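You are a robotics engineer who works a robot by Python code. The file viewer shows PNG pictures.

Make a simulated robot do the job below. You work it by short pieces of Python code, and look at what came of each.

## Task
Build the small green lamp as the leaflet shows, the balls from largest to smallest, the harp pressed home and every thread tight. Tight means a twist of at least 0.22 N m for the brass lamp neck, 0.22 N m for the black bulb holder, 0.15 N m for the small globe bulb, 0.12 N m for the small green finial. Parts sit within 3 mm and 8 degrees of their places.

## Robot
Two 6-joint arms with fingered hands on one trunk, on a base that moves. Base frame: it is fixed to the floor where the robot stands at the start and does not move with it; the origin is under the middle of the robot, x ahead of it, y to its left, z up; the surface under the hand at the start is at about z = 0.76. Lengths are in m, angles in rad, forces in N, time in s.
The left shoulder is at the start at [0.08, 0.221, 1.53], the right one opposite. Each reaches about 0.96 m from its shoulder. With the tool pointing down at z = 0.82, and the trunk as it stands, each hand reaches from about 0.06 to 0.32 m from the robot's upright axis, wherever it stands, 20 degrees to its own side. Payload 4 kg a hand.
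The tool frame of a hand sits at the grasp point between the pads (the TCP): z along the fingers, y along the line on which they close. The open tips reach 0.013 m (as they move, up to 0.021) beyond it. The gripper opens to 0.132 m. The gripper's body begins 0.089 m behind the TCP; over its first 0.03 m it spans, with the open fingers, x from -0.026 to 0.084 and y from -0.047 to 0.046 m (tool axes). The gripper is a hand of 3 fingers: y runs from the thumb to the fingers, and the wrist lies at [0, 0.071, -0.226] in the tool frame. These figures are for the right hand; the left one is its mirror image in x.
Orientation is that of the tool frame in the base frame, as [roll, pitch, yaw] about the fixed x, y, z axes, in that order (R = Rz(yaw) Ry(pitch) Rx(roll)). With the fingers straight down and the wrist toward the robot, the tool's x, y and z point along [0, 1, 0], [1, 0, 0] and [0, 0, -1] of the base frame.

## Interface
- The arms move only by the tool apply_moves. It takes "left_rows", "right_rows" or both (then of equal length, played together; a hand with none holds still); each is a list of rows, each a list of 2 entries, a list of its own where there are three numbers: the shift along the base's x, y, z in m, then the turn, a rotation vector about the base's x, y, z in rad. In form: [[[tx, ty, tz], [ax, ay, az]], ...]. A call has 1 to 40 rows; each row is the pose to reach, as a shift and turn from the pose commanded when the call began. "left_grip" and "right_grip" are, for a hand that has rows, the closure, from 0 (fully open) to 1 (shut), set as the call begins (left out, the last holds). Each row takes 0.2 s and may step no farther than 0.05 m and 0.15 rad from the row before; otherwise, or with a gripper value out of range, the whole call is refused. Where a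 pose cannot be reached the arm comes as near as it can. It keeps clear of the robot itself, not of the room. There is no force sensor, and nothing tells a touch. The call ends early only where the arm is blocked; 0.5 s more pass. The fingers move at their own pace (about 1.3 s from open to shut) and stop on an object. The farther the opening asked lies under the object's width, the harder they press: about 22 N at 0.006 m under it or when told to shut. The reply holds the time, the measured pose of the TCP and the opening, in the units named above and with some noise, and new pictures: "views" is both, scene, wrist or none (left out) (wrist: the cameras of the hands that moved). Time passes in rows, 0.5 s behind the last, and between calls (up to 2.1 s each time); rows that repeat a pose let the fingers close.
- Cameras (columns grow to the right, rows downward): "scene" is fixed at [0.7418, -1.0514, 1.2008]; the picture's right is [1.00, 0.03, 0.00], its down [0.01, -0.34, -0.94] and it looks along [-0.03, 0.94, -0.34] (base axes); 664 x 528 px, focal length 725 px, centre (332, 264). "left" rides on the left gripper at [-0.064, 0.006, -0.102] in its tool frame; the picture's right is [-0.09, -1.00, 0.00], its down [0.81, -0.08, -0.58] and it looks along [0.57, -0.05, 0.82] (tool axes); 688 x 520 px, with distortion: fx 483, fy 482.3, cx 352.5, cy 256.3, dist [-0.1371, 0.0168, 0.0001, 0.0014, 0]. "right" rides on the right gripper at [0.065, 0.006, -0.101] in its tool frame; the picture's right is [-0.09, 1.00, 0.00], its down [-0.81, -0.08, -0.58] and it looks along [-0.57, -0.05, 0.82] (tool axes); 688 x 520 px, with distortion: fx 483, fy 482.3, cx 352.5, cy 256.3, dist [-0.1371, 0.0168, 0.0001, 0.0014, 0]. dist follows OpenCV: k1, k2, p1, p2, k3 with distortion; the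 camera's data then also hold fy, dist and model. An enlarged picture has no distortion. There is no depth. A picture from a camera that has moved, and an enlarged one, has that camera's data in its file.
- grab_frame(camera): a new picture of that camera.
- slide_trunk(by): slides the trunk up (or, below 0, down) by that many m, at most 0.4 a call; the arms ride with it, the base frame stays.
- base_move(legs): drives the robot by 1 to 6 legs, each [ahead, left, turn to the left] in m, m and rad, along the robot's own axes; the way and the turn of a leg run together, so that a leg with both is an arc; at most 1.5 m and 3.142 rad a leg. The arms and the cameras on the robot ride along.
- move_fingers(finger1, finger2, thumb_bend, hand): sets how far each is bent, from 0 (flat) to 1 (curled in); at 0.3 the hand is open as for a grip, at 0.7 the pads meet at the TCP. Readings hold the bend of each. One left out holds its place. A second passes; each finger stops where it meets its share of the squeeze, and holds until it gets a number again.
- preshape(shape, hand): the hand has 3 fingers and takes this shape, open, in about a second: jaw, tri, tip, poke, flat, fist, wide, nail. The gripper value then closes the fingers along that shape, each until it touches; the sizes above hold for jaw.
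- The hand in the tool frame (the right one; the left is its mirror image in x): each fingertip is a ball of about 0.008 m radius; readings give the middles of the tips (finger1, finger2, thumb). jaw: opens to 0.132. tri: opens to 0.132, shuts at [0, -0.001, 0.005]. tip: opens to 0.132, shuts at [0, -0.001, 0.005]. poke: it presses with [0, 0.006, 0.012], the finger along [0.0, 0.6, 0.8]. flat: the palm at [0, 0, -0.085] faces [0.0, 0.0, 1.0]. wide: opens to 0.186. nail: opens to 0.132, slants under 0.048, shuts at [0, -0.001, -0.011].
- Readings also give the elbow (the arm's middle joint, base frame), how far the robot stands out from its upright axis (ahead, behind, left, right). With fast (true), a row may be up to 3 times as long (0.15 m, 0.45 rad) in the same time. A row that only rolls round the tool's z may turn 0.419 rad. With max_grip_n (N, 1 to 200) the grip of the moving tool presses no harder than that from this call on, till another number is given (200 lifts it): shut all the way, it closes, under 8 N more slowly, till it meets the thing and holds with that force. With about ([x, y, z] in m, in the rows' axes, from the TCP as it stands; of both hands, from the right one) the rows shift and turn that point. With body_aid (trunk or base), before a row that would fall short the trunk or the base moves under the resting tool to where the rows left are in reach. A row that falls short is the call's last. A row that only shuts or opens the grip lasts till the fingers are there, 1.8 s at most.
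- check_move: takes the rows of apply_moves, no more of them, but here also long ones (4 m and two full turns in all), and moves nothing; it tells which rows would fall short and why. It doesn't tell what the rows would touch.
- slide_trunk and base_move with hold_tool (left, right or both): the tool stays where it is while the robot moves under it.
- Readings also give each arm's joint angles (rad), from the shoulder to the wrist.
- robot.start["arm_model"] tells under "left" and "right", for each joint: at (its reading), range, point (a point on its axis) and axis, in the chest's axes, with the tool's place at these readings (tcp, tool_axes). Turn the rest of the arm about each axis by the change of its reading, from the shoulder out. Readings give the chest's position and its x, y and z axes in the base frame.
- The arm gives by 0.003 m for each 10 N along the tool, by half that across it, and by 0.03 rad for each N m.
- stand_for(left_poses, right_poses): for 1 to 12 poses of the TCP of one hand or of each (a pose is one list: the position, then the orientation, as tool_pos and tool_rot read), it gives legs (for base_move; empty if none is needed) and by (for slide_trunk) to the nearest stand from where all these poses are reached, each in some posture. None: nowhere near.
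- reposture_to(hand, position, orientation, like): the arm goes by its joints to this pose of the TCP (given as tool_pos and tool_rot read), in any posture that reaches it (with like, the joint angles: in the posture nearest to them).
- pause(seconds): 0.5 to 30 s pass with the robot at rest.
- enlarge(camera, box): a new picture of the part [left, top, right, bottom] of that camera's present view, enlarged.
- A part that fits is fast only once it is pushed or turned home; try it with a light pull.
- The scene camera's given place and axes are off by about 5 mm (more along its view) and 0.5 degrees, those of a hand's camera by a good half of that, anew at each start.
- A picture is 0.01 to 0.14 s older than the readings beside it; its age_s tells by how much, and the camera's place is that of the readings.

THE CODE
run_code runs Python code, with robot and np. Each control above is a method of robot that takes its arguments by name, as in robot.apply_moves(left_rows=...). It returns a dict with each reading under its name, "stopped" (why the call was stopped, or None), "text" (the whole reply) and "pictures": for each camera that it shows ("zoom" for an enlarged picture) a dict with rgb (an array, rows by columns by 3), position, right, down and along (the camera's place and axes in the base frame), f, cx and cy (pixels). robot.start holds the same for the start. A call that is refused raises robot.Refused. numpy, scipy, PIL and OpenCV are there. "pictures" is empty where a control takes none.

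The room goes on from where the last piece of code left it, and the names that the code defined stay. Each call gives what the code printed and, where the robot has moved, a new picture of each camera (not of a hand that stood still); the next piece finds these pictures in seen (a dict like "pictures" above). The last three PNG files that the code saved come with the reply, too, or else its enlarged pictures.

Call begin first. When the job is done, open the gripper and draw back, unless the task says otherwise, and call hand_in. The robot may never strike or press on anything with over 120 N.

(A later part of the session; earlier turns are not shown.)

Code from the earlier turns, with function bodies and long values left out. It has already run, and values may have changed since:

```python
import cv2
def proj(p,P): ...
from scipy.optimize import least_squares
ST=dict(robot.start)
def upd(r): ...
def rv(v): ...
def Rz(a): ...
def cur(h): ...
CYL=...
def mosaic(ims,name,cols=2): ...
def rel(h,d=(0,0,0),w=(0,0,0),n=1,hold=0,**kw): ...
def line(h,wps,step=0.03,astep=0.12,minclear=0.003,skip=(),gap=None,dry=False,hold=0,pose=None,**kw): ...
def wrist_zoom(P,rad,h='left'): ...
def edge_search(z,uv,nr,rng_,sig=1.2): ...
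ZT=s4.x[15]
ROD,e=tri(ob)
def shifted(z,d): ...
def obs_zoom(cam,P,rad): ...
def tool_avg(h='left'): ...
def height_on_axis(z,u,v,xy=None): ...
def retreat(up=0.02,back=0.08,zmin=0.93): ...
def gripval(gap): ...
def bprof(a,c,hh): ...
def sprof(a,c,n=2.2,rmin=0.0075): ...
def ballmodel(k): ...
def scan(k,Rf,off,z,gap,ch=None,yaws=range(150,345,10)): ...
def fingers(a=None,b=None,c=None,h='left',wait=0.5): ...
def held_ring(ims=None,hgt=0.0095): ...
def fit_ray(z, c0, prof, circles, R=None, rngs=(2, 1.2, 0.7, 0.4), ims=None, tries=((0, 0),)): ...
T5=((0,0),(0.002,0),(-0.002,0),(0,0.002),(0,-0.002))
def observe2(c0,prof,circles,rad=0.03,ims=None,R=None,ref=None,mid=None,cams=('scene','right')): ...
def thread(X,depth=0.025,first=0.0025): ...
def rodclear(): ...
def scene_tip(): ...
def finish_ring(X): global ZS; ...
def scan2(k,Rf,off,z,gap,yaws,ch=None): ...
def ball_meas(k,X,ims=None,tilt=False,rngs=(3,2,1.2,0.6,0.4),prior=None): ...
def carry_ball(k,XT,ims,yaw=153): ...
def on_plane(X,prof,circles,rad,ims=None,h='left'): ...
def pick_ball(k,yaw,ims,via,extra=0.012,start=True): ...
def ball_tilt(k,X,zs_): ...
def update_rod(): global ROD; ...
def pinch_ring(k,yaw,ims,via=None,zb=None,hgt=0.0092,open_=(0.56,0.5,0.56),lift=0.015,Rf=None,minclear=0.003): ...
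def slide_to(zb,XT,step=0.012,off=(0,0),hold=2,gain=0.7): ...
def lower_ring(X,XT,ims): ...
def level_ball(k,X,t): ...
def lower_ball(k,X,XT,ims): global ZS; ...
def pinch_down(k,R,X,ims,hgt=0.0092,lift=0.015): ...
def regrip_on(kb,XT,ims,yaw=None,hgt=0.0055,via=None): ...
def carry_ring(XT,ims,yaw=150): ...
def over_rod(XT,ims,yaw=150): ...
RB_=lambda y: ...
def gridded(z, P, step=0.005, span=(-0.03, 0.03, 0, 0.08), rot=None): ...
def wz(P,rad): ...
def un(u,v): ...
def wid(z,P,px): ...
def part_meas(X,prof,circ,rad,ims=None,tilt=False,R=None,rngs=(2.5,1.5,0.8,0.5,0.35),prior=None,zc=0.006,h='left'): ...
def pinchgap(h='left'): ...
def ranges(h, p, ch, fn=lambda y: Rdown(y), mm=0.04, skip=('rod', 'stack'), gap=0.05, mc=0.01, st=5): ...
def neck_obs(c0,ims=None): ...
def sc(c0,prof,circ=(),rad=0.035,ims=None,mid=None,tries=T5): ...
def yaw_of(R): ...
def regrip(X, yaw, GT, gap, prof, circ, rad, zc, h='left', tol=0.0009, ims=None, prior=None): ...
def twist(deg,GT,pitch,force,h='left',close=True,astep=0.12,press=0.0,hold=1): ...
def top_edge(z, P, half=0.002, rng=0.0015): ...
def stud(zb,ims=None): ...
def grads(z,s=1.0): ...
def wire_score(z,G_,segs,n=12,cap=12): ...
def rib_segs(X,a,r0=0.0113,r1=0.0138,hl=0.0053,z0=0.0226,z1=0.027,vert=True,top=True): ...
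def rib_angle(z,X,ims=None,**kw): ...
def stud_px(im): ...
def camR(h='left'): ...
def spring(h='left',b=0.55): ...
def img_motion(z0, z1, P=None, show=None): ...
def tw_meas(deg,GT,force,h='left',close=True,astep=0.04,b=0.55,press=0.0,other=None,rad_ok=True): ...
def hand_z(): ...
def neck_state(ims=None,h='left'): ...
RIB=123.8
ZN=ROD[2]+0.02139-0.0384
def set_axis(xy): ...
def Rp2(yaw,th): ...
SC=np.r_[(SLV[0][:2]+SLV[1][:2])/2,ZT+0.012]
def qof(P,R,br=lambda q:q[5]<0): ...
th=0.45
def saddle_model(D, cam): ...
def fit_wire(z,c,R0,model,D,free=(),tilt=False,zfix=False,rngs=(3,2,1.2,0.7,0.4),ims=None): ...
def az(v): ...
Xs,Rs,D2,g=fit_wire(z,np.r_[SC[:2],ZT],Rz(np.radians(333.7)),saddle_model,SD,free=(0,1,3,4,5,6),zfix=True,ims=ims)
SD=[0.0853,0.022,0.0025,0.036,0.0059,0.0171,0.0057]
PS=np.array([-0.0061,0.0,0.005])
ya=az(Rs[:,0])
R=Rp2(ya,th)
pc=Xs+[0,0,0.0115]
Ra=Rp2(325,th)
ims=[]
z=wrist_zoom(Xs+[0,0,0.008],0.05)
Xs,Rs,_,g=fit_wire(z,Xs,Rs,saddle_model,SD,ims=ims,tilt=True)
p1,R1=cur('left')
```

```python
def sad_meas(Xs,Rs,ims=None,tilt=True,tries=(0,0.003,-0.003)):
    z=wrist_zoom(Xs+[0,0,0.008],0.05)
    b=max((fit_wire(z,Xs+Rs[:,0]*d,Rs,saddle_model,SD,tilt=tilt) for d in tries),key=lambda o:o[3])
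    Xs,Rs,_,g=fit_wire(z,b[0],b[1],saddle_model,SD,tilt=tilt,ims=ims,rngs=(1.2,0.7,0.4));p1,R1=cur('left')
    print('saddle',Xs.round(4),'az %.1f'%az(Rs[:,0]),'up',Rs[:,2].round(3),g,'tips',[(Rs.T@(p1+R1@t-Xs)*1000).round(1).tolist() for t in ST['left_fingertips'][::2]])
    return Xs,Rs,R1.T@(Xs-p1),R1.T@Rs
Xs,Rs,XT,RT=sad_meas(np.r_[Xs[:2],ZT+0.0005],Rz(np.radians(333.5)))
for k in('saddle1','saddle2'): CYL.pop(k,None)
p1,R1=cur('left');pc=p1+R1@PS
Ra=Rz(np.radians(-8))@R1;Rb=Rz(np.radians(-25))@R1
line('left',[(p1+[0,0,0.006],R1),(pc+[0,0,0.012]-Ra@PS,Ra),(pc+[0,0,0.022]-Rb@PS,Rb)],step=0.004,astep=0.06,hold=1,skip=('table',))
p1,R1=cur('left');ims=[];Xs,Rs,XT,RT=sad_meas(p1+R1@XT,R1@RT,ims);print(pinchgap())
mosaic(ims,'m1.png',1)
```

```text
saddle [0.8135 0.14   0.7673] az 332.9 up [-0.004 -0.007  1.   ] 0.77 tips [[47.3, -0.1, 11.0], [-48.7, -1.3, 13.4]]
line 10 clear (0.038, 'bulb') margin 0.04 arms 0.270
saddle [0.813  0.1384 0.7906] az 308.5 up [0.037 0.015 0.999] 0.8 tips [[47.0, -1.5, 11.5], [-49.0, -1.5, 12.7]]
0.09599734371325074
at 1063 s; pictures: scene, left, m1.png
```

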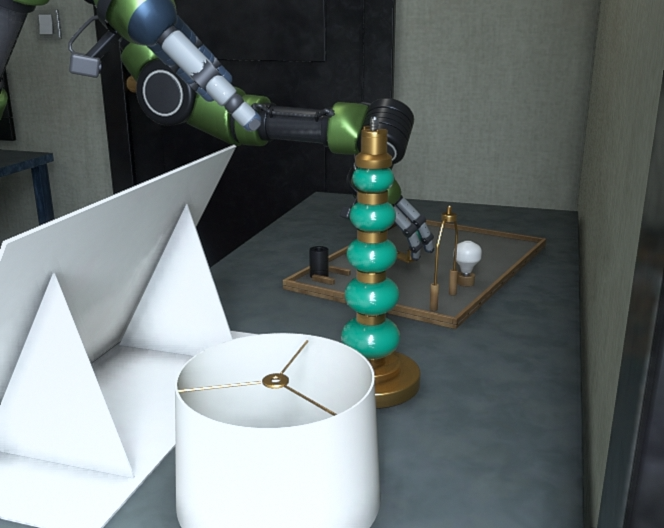

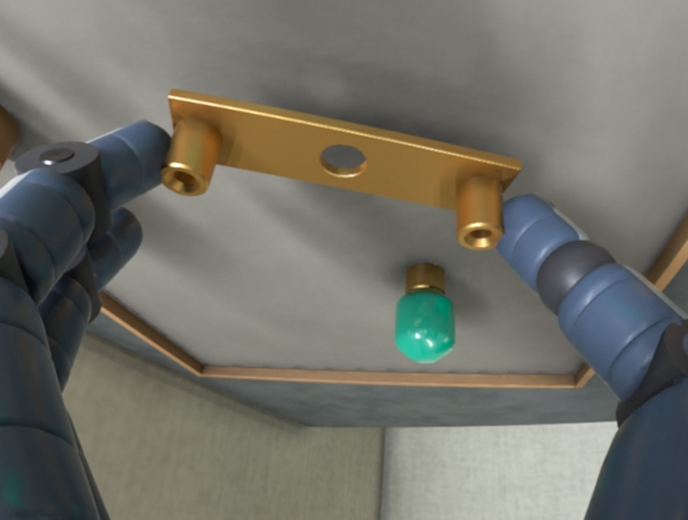

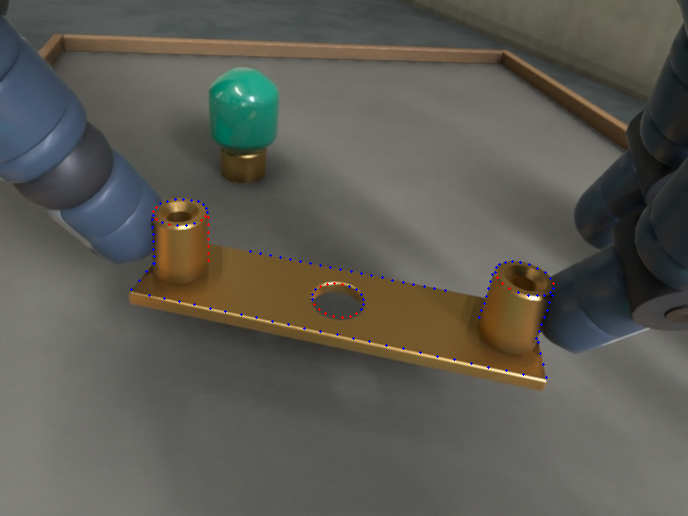

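```python
p1,R1=cur('left');y1=az(Rs[:,0]);XT0=XT.copy()
def sp_(P,y): 
    R=Rz(np.radians(y-y1))@R1;return (np.array(P)-R@XT,R)
line('left',[sp_(Xs+[0,0,0.03],290),sp_(Xs+[-0.01,0,0.08],245),sp_(Xs+[-0.02,-0.02,0.2],222)],step=0.015,astep=0.08,minclear=0.02);assert pinchgap()>0.094
ZH=ZN+0.024
line('left',[sp_([0.78,0.02,1.07],214),sp_(np.r_[ROD[:2]+[0.01,0.12],1.115],214),sp_(np.r_[ROD[:2],1.10],RIB+90)],step=0.015,astep=0.08,minclear=0.015,hold=2);assert pinchgap()>0.094
p1,R1=cur('left');ims=[];Xs,Rs,XT,RT=sad_meas(p1+R1@XT,R1@RT,ims)
ims.append(obs_zoom('scene',np.r_[ROD[:2],1.085],0.05)['rgb']);ims.append(np.rot90(obs_zoom('right',np.r_[ROD[:2],1.085],0.05)['rgb'],2))
mosaic(ims,'m1.png',2)
```

```text
line 24 clear (0.041, 'table') margin 0.10 arms 0.270
line 30 clear (0.038, 'rod') margin 0.19 arms 0.094
saddle [ 0.759  -0.2603  1.1016] az 215.3 up [-0.01  -0.018  1.   ] 0.74 tips [[46.8, -2.1, 12.0], [-49.2, -0.3, 12.8]]
at 1076 s; pictures: scene, left, m1.png
```

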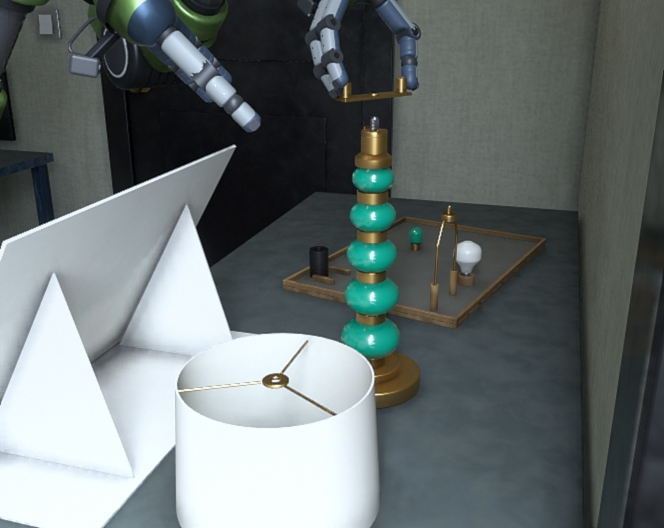

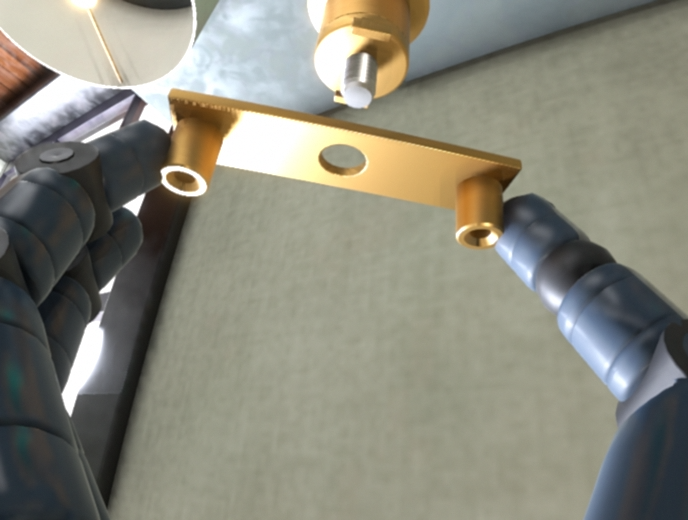

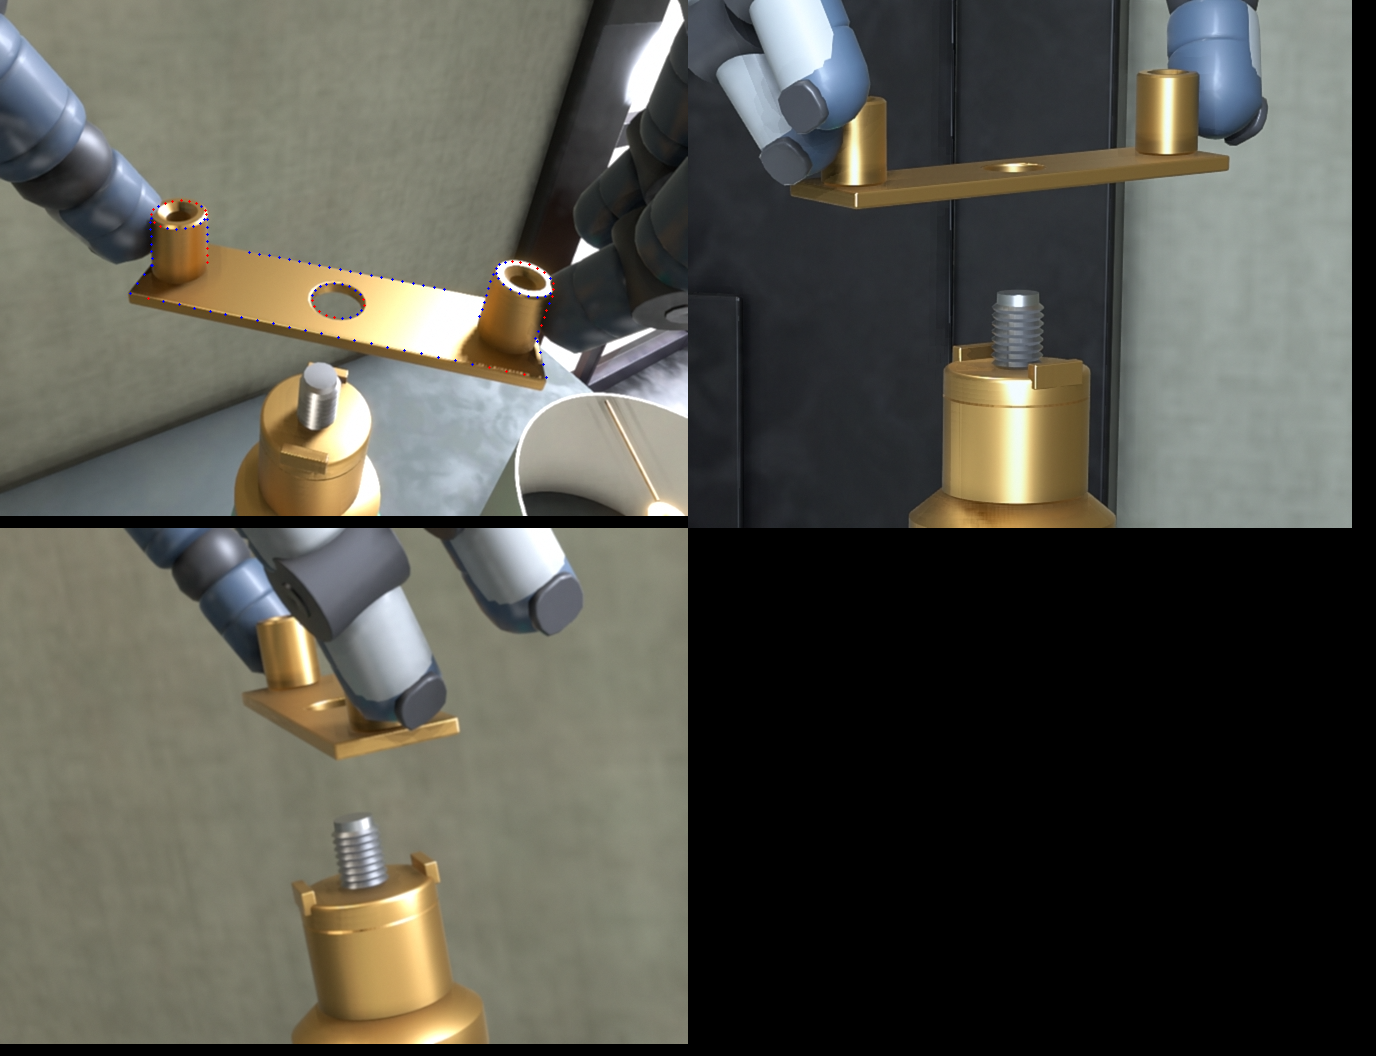

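```python
def getz(cam,P,rad): return wrist_zoom(P,rad) if cam=='left' else obs_zoom(cam,P,rad)
def rel_offset(cams,mid,rad,fa,fb,ims=None,wts=None):
    A=[];b=[]
    for k,c in enumerate(cams):
        z=getz(c,mid,rad);xa,ga=fa(z,ims);xb,gb=fb(z,xa,ims);d=mid-z['position'];d/=np.linalg.norm(d)
        # bring both to the same distance scale as the reference's known place
        n1=np.cross(d,[0,0,1.]);n1/=np.linalg.norm(n1);n2=np.cross(n1,d);w=1 if wts is None else wts[k]
        o=xb-xa;print(c,'across %.2f up %.2f'%(n1@o*1000,n2@o*1000),ga,gb,end='; ')
        A+=[n1*w,n2*w*0.6];b+=[n1@o*w,n2@o*w*0.6]
    x,res,_,_=np.linalg.lstsq(np.array(A),np.array(b),rcond=None);print('\noffset',(x*1000).round(2),'resid',((np.array(A)@x-b)*1000).round(2));return x
NST=np.r_[ROD[:2],ZN+0.0384]
NECKT=[(0.0135,-0.0384),(0.014,-0.0379),(0.014,-0.0152),(0.0134,-0.0144)]
def f_neck(z,ims): return fit_ray(z,NST,NECKT,[(0.004,0.0)],ims=ims,tries=T5)
def f_sad(z,xa,ims):
    c=Xs+(xa-NST);best=None
    for du,dv in T5:
        o=fit_wire(z,c+du*np.array(z['right'])+dv*np.array(z['down']),Rs,saddle_model,SD,rngs=(2,1.2,0.7,0.4))
        if best is None or o[3]>best[3]: best=o
    o=fit_wire(z,best[0],best[1],saddle_model,SD,rngs=(0.4,),ims=ims);print('[az %.1f]'%az(o[1][:,0]),end='');return o[0],o[3]
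d=np.r_[ROD[:2],NST[2]+0.004]-Xs;p1,R1=cur('left')
rel('left',d,w=[0,0,np.radians(RIB+90-az(Rs[:,0]))*0.7],n=3,hold=2,about=(Xs-p1).tolist())
p1,R1=cur('left');Xs=p1+R1@XT;Rs=Rz(np.radians(az((R1@RT)[:,0])))
ims=[];off=rel_offset(('left','scene','right'),NST-[0,0,0.005],0.05,f_neck,f_sad,ims,wts=(1,1,0.5))
mosaic(ims,'m1.png',2)
```

```text
[az 212.8]left across -0.26 up 0.85 0.71 0.78; [az 216.9]scene across -1.81 up 3.47 0.72 0.79; [az 213.1]right across -2.24 up 2.20 0.6 0.45; 
offset [-1.54  2.07  3.24] resid [ 0.2  -0.19  0.22  0.02 -0.13  0.25]
at 1077 s; pictures: scene, left, m1.png
```

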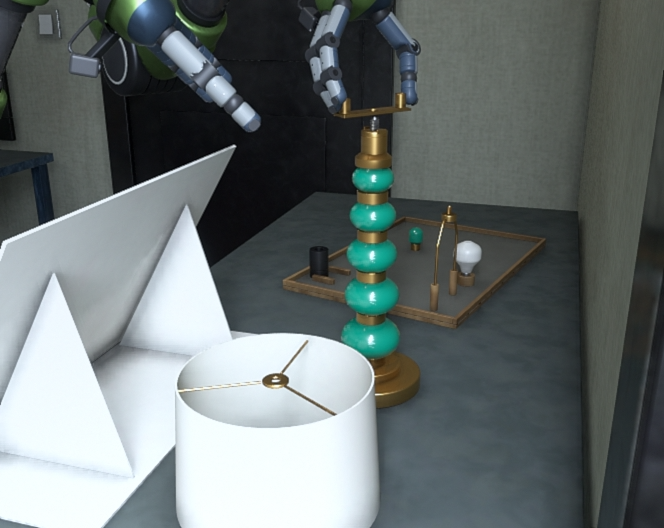

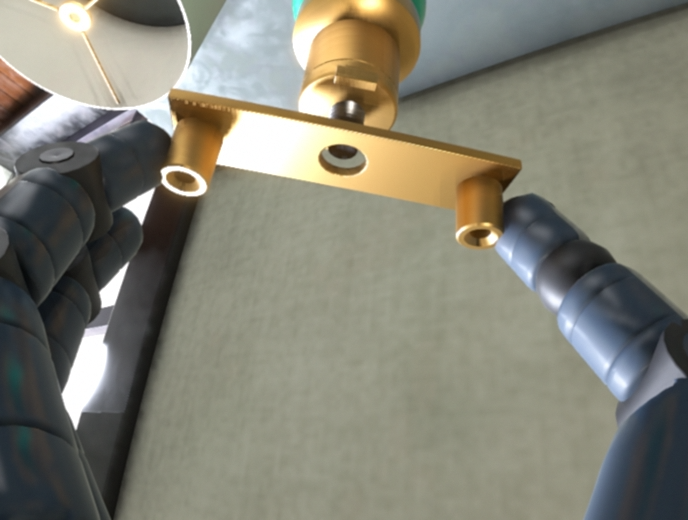

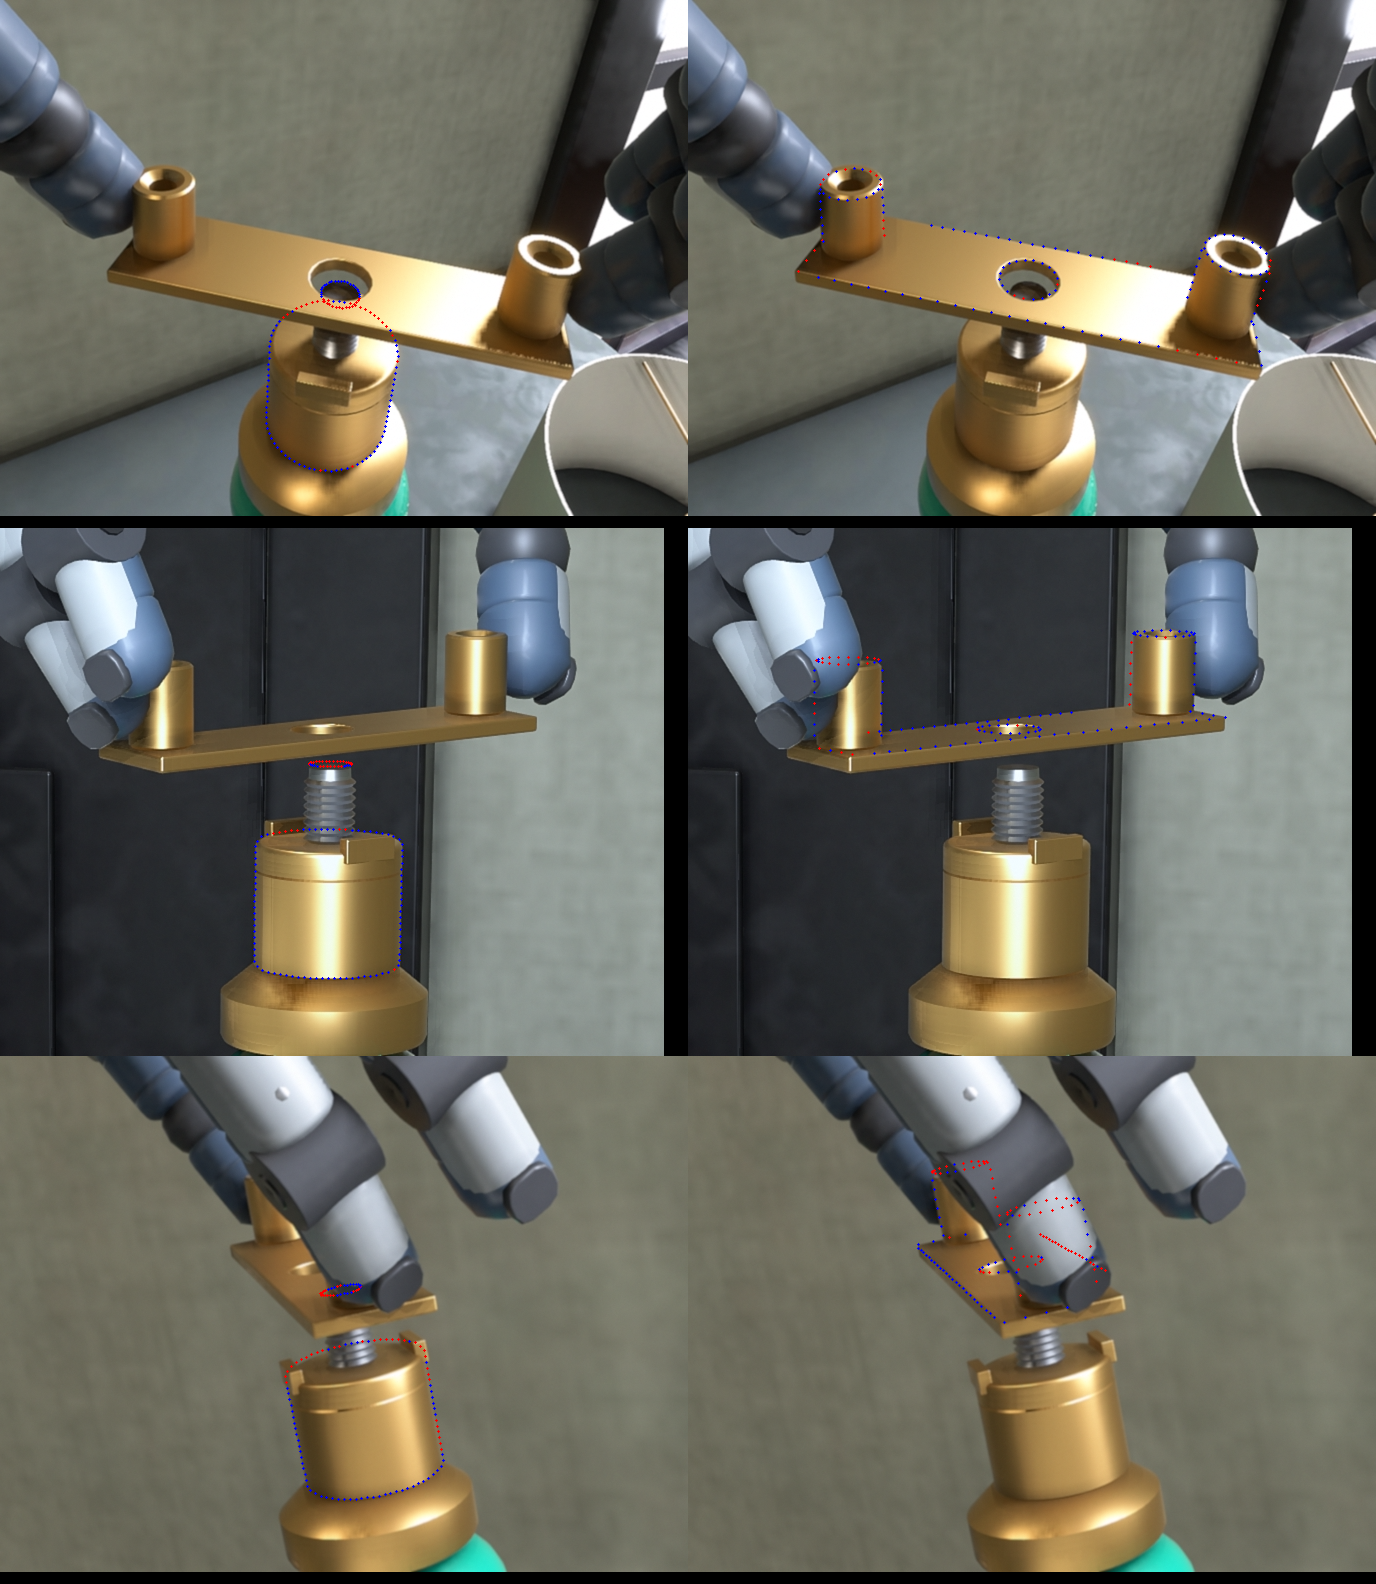

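```python
p1,R1=cur('left')
rel('left',[0.0015,-0.002,-0.0012],w=[0,0,np.radians(1.1)],n=1,hold=2,about=(Xs-p1).tolist())
Xs=NST+[0,0,0.002];Rs=Rz(np.radians(213.8))
ims=[];off=rel_offset(('left','scene','right'),NST-[0,0,0.005],0.05,f_neck,f_sad,ims,wts=(1,1,0.5))
mosaic([ims[1],ims[3]],'m1.png',2)
```

```text
[az 214.0]left across 0.43 up 1.71 0.69 0.77; [az 217.7]scene across -0.64 up 1.50 0.78 0.78; [az 213.8]right across -0.38 up 1.50 0.52 0.46; 
offset [-0.54 -0.14  1.87] resid [ 0.08 -0.32  0.11  0.2   0.15  0.06]
at 1078 s; pictures: scene, m1.png
```

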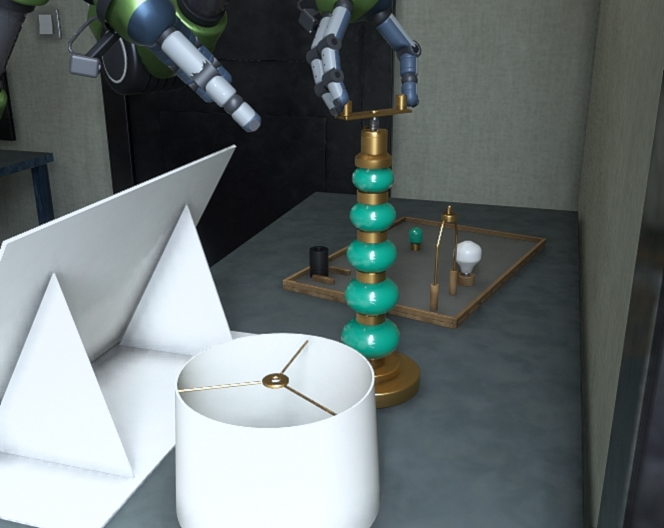

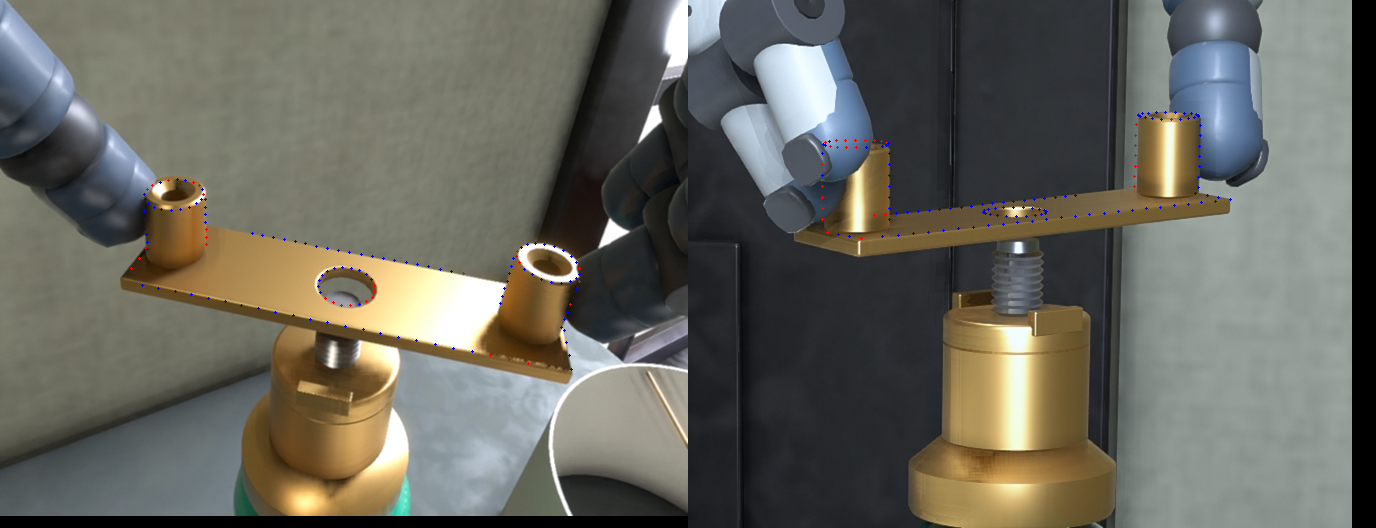

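```python
rel('left',[0.0004,0.0001,-0.0115],n=6,hold=1)
Xs=NST+[0,0,-0.0096]
ims=[];off=rel_offset(('left','scene','right'),NST-[0,0,0.008],0.05,f_neck,f_sad,ims,wts=(1,1,0.5))
mosaic([np.rot90(wrist_zoom(NST-[0,0,0.01],0.022)['rgb'],2),ims[3],np.rot90(obs_zoom('right',NST-[0,0,0.01],0.022)['rgb'],2)],'m1.png',2)
```

```text
[az 213.8]left across 0.31 up -5.26 0.74 0.69; [az 217.6]scene across -0.01 up -7.85 0.79 0.72; [az 214.3]right across 0.55 up -7.62 0.66 0.43; 
offset [ 0.03 -0.59 -7.74] resid [ 0.05 -0.09  0.06  0.06  0.    0.01]
at 1079 s; pictures: scene, left, m1.png
```

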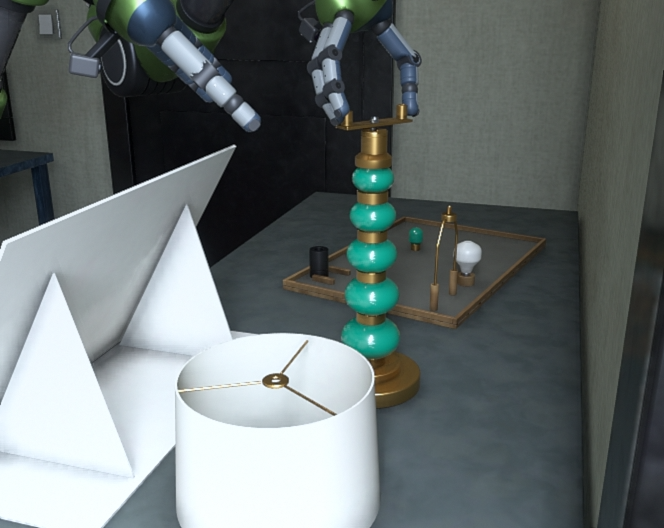

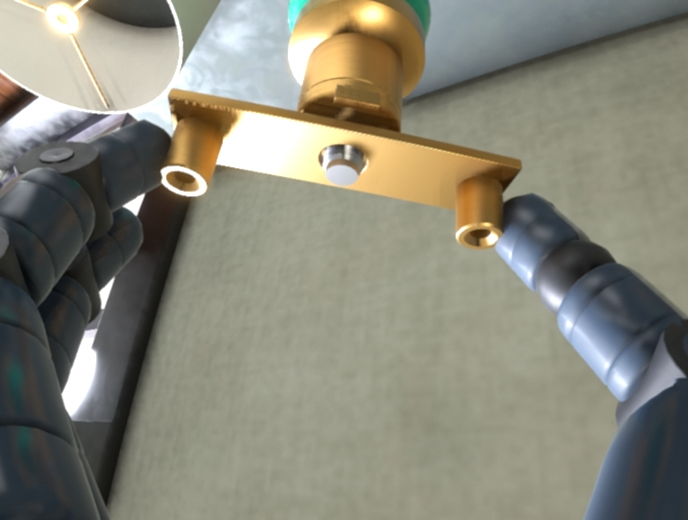

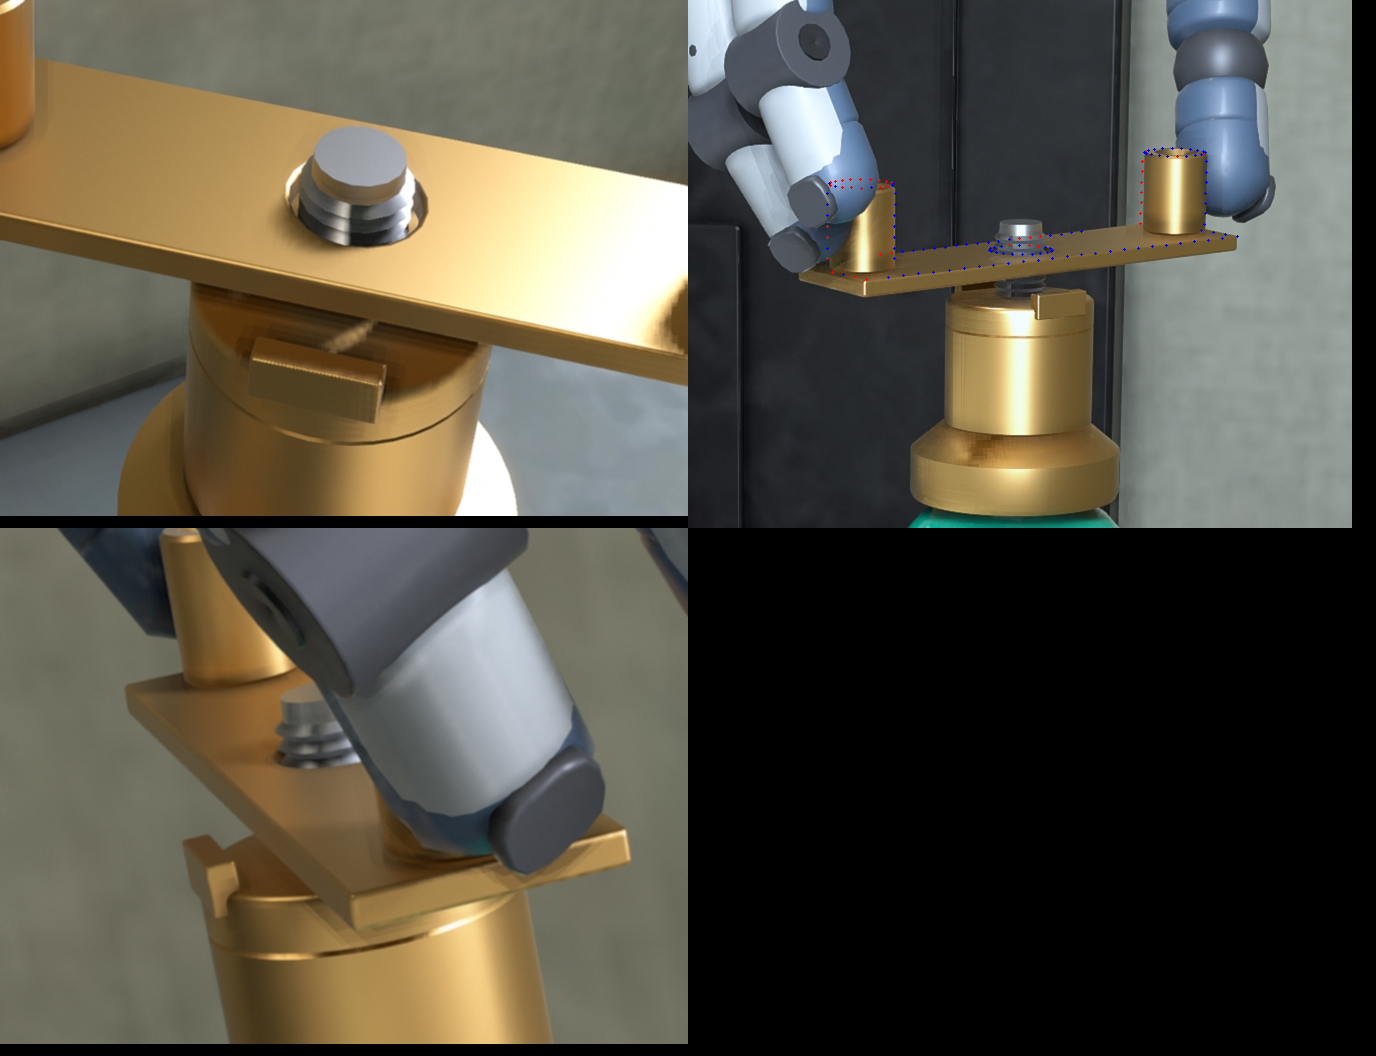

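```python
rel('left',[0.0,0.0004,-0.0068],n=5,hold=2)
Xs=NST+[0,0,-0.014]
ims=[];off=rel_offset(('left','scene','right'),NST-[0,0,0.008],0.05,f_neck,f_sad,ims,wts=(1,1,0.5))
mosaic([np.rot90(wrist_zoom(NST-[0,0,0.01],0.022)['rgb'],2),ims[3],np.rot90(obs_zoom('right',NST-[0,0,0.01],0.022)['rgb'],2)],'m1.png',2)
```

```text
[az 213.4]left across -0.01 up -9.91 0.71 0.52; [az 219.5]scene across 0.06 up -13.92 0.64 0.6; [az 214.8]right across 1.81 up -15.15 0.47 0.42; 
offset [  0.38  -0.97 -14.09] resid [ 0.34 -0.16  0.35 -0.09 -0.38  0.43]
at 1081 s; pictures: scene, left, m1.png
```

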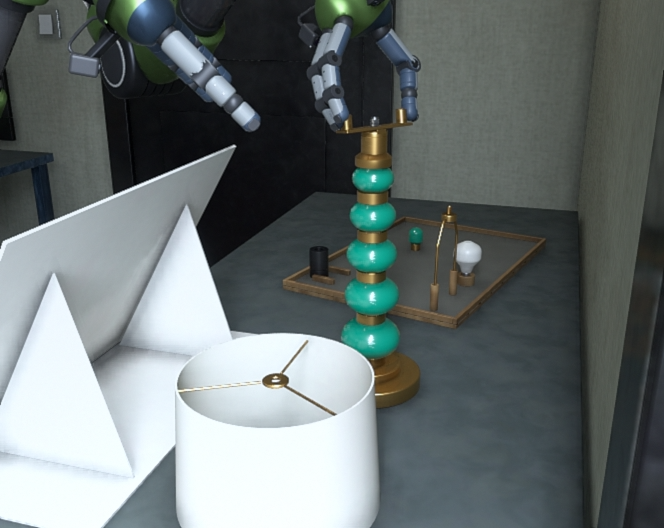

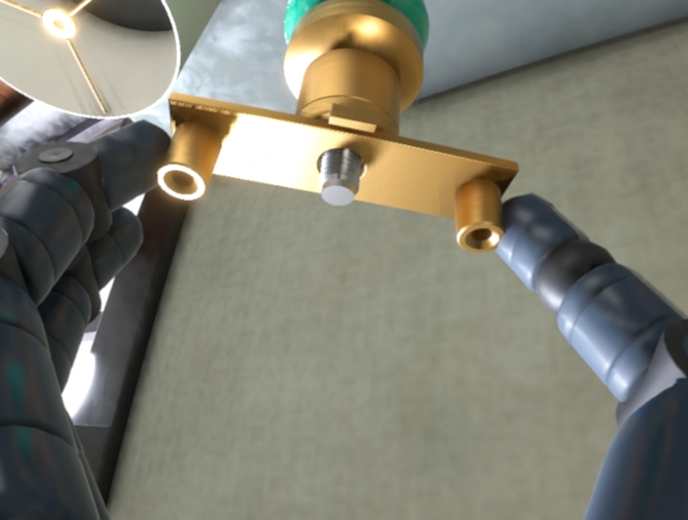

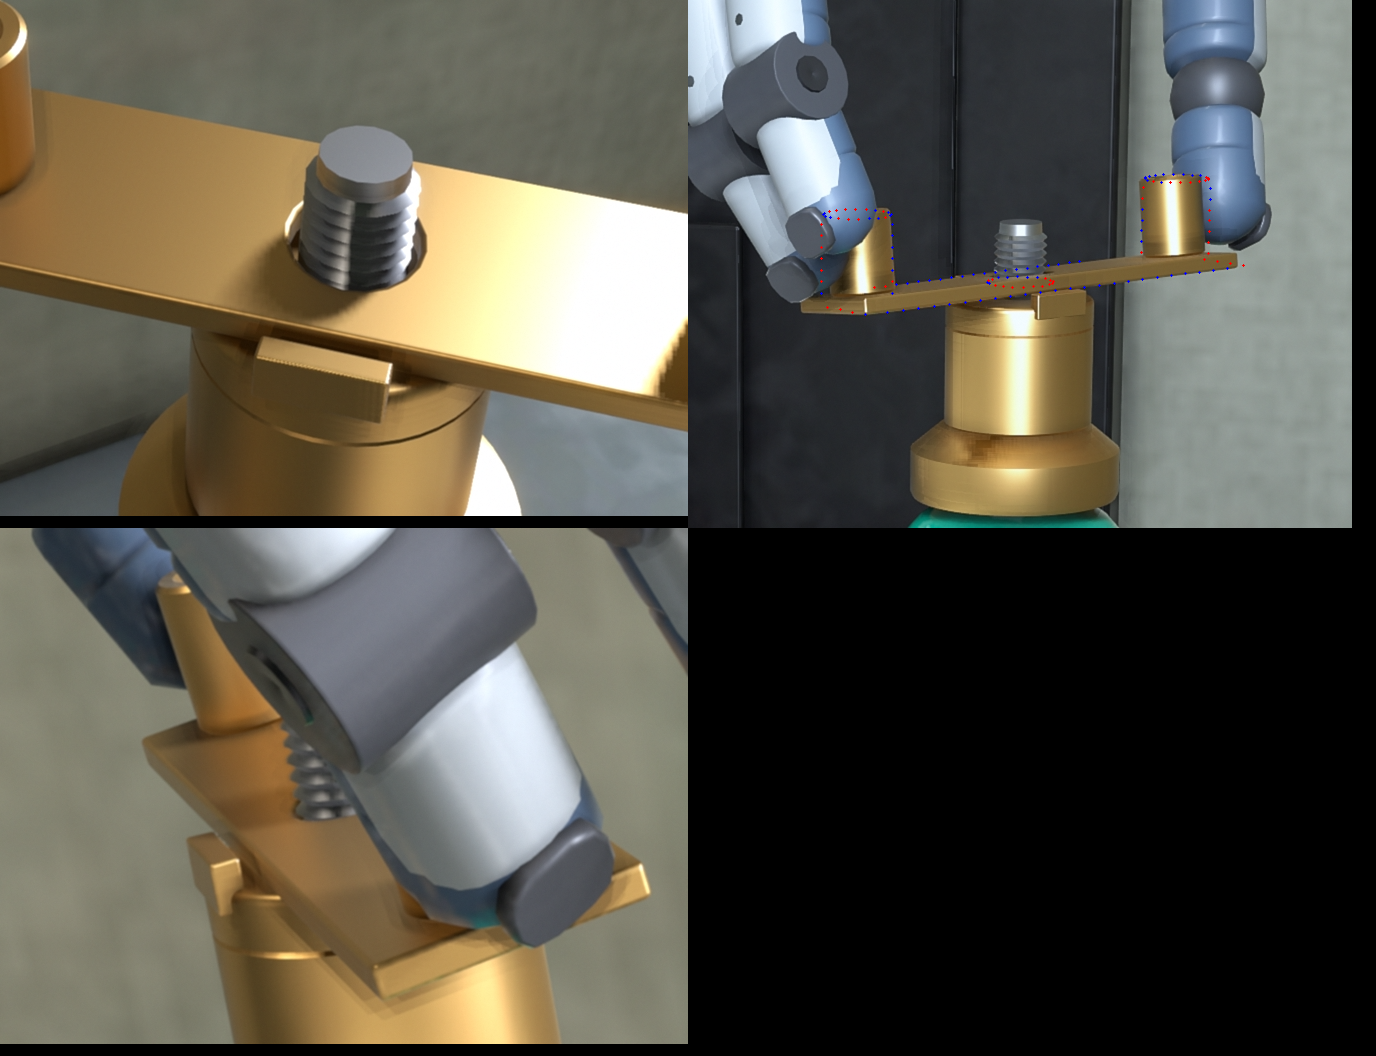

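```python
n_=np.array([np.cos(np.radians(RIB)),np.sin(np.radians(RIB)),0])
rel('left',n_*0.0011+[0,0,-0.001],n=2,hold=2)
def three(P,r1=0.022,r2=0.05): mosaic([np.rot90(wrist_zoom(P,r1)['rgb'],2),obs_zoom('scene',P,r2)['rgb'],np.rot90(obs_zoom('right',P,r1)['rgb'],2)],'m1.png',2)
three(NST-[0,0,0.01])
```

```text
at 1082 s; pictures: scene, m1.png
```

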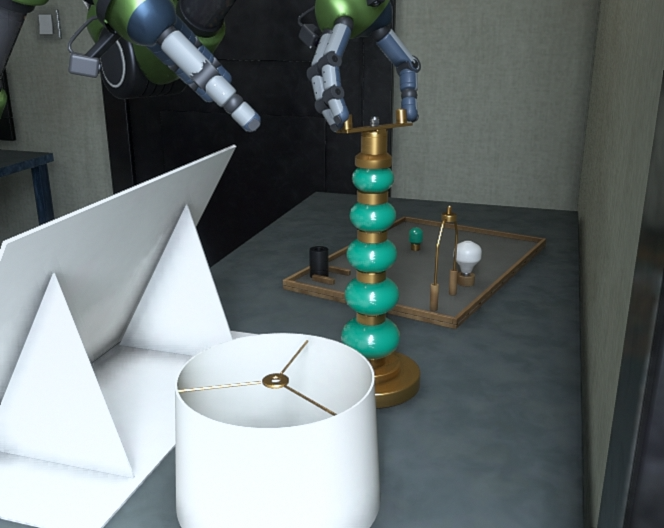

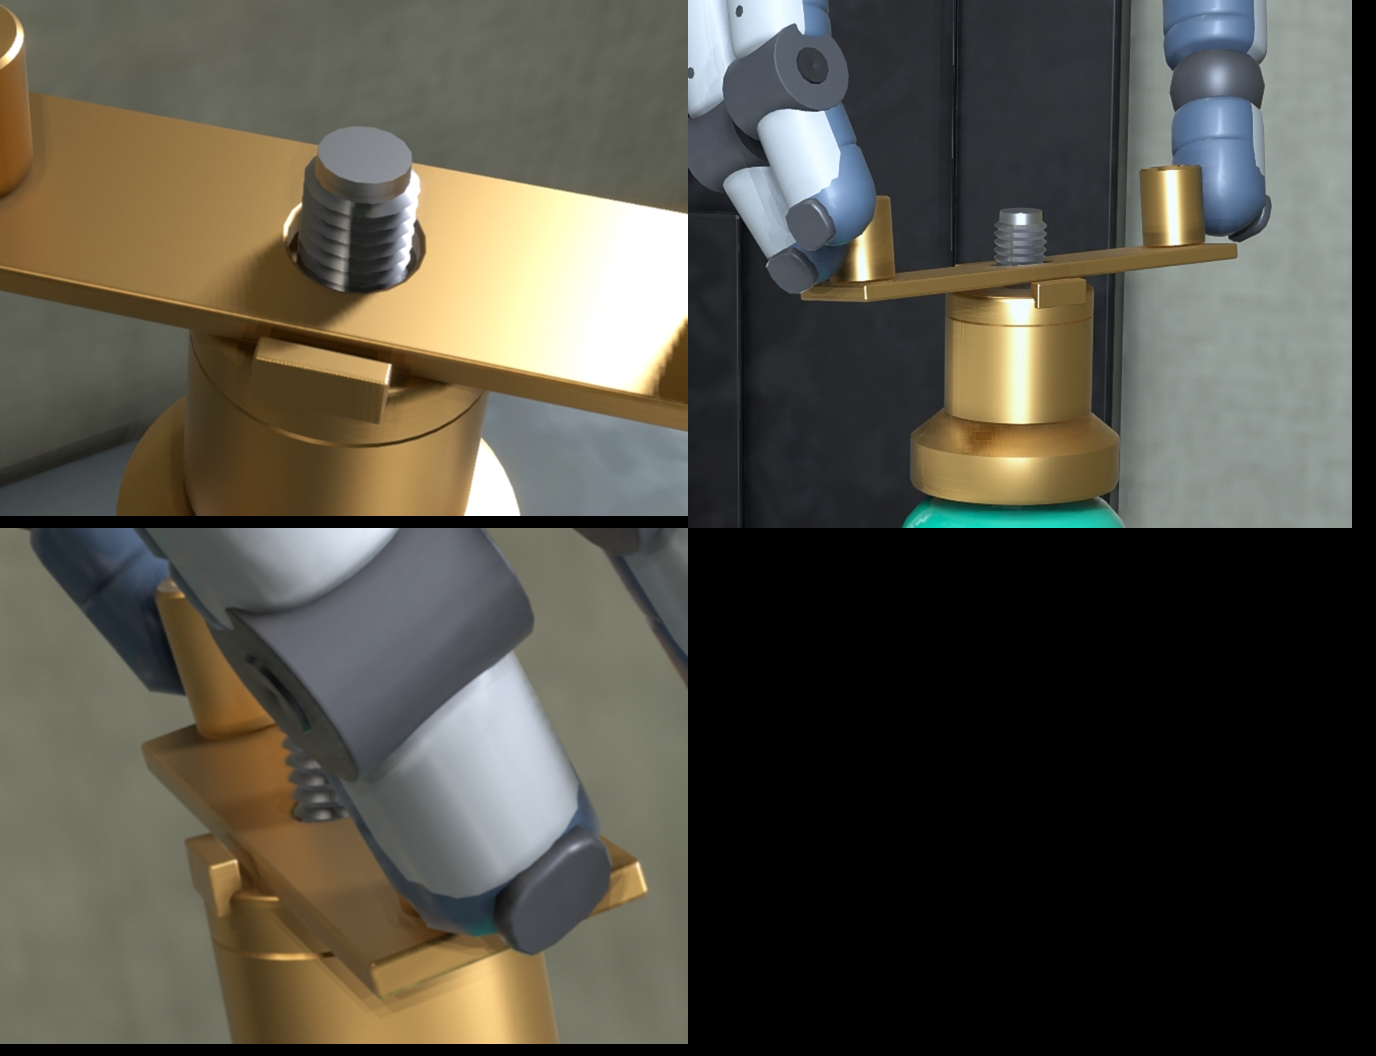

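```python
rel('left',[0,0,0.0055],n=3,hold=2)
def sad_multi(Xs,Rs,ims=None):
    # joint fit of the saddle to the wrist and scene pictures, each tied to the neck
    zs=[]
    for c in('left','scene'):
        z=getz(c,NST-[0,0,0.006],0.05);xa,g=f_neck(z,None);zs.append(shifted(z,NST-xa));print(c,g,end=' ')
    x=np.r_[Xs,0,0,0];R0=Rs;RR=lambda x:rv(x[3:6]*30)@R0
    for rg in(2.5,1.6,1.0,0.6,0.4):
        D=[]
        for z in zs:
            cam=RR(x).T@(z['position']-x[:3]);P,T=saddle_model(SD,cam);W=x[:3]+P@RR(x).T;uv=proj(z,W);d=proj(z,W+1e-4*T@RR(x).T)-uv;d/=np.linalg.norm(d,axis=1)[:,None];N=np.c_[d[:,1],-d[:,0]]
            s_=((x[:3]-z['position'])@z['along'])/z['f']*1000;e,w=edge_search(z,uv,N,max(2.5,rg/s_));D.append((z,P,N,e,np.clip(w/0.35,0,1),s_))
        f=lambda x:np.concatenate([((proj(z,x[:3]+P@RR(x).T)-e)*N).sum(1)*s_*w for z,P,N,e,w,s_ in D])
        x=least_squares(f,x,x_scale=0.001,loss='cauchy',f_scale=max(rg/6,0.08)).x
    gs=[]
    for z,P,N,e,w,s_ in D:
        uv=proj(z,x[:3]+P@RR(x).T);good=(np.abs(((uv-e)*N).sum(1))*s_<0.2)&(w>0.4);gs.append(round(good.mean(),2))
        if ims is not None:
            im=z['rgb'].copy()
            for u_,g_ in zip(uv,good): cv2.circle(im,(int(u_[0]),int(u_[1])),1,(0,0,255) if g_ else (255,0,0),-1)
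            ims.append(np.ascontiguousarray(np.rot90(im,2)) if np.array(z['down'])[2]>0 else im)
    X_,R_=x[:3],RR(x);l_=np.cross(n_,[0,0,1.])
    print('off n %.2f l %.2f z %.2f az %.1f roll %.1f pitch %.1f'%((X_-NST)@n_*1000,(X_-NST)@l_*1000,(X_-NST)[2]*1000,az(R_[:,0]),np.degrees(R_[:,2]@n_),np.degrees(R_[:,2]@l_)),gs);return X_,R_,np.mean(gs)
l_=np.cross(n_,[0,0,1.]);ims=[]
Xs,Rs,g=sad_multi(NST+[0,0,-0.009],rv(np.cross([0,0,1.],n_)*0.12)@Rz(np.radians(213.8)),ims)
mosaic(ims,'m1.png',2)
```

```text
left 0.67 scene 0.77 off n 0.03 l -0.98 z -10.31 az 214.5 roll 4.7 pitch -0.5 [np.float64(0.58), np.float64(0.71)]
at 1083 s; pictures: scene, left, m1.png
```

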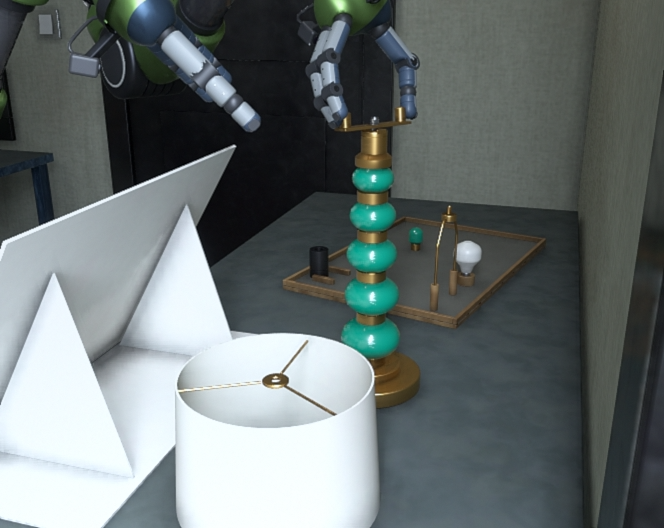

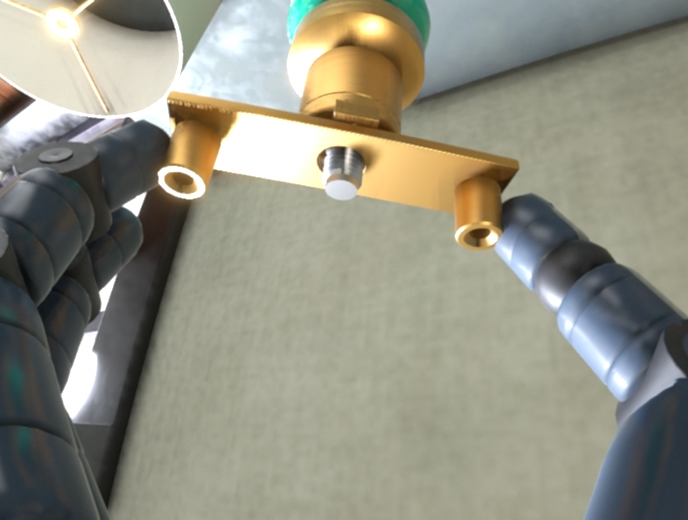

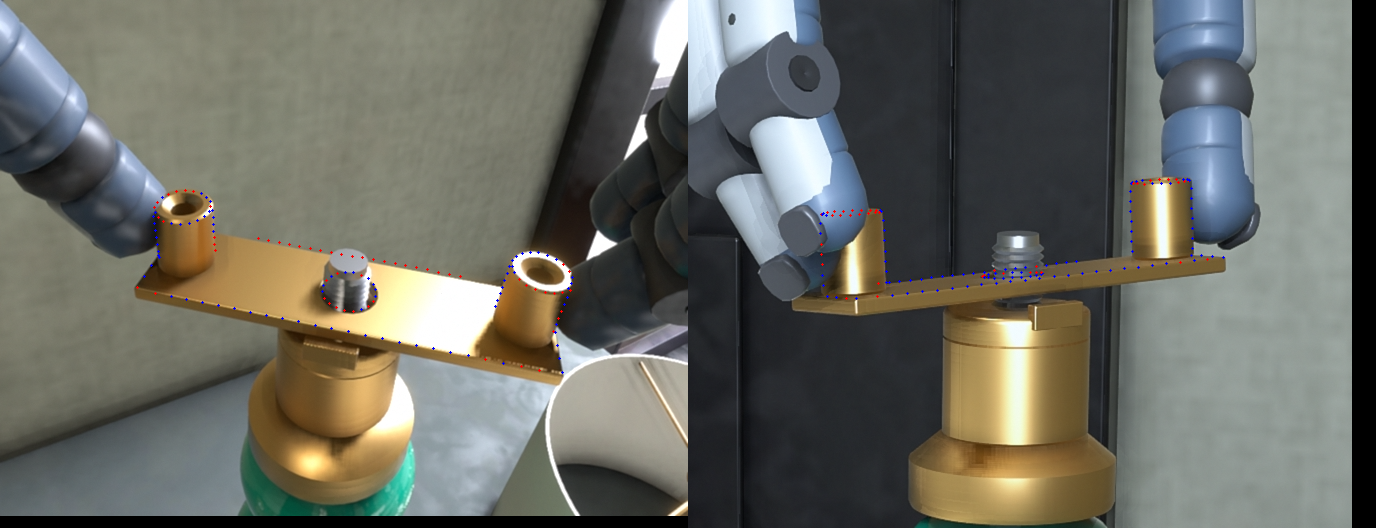

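```python
p1,R1=cur('left');ax=np.cross([0,0,1.],n_);wz_=np.array([0,0,np.radians(-0.5)])
seq=[(l_*0.0006-n_*0.0002,0),(l_*0.0006-n_*0.0002+[0,0,-0.0007],0),(l_*0.0006-n_*0.0002+[0,0,-0.0014],0),(l_*0.0006+n_*0.0004+[0,0,-0.0015],0),(l_*0.0006+n_*0.0009+[0,0,-0.0016],0),(l_*0.0006+n_*0.0009+[0,0,-0.0024],-0.02),(l_*0.0006+n_*0.0009+[0,0,-0.0032],-0.04),(l_*0.0006+n_*0.0006+[0,0,-0.004],-0.06),(l_*0.0006+n_*0.0003+[0,0,-0.0046],-0.07)]
rows=[[d.tolist(),(ax*a+wz_).tolist()] for d,a in seq]
upd(robot.apply_moves(left_rows=rows+[rows[-1]],about=(Xs-p1).tolist()))
three(NST-[0,0,0.01])
```

```text
at 1085 s; pictures: scene, left, m1.png
```

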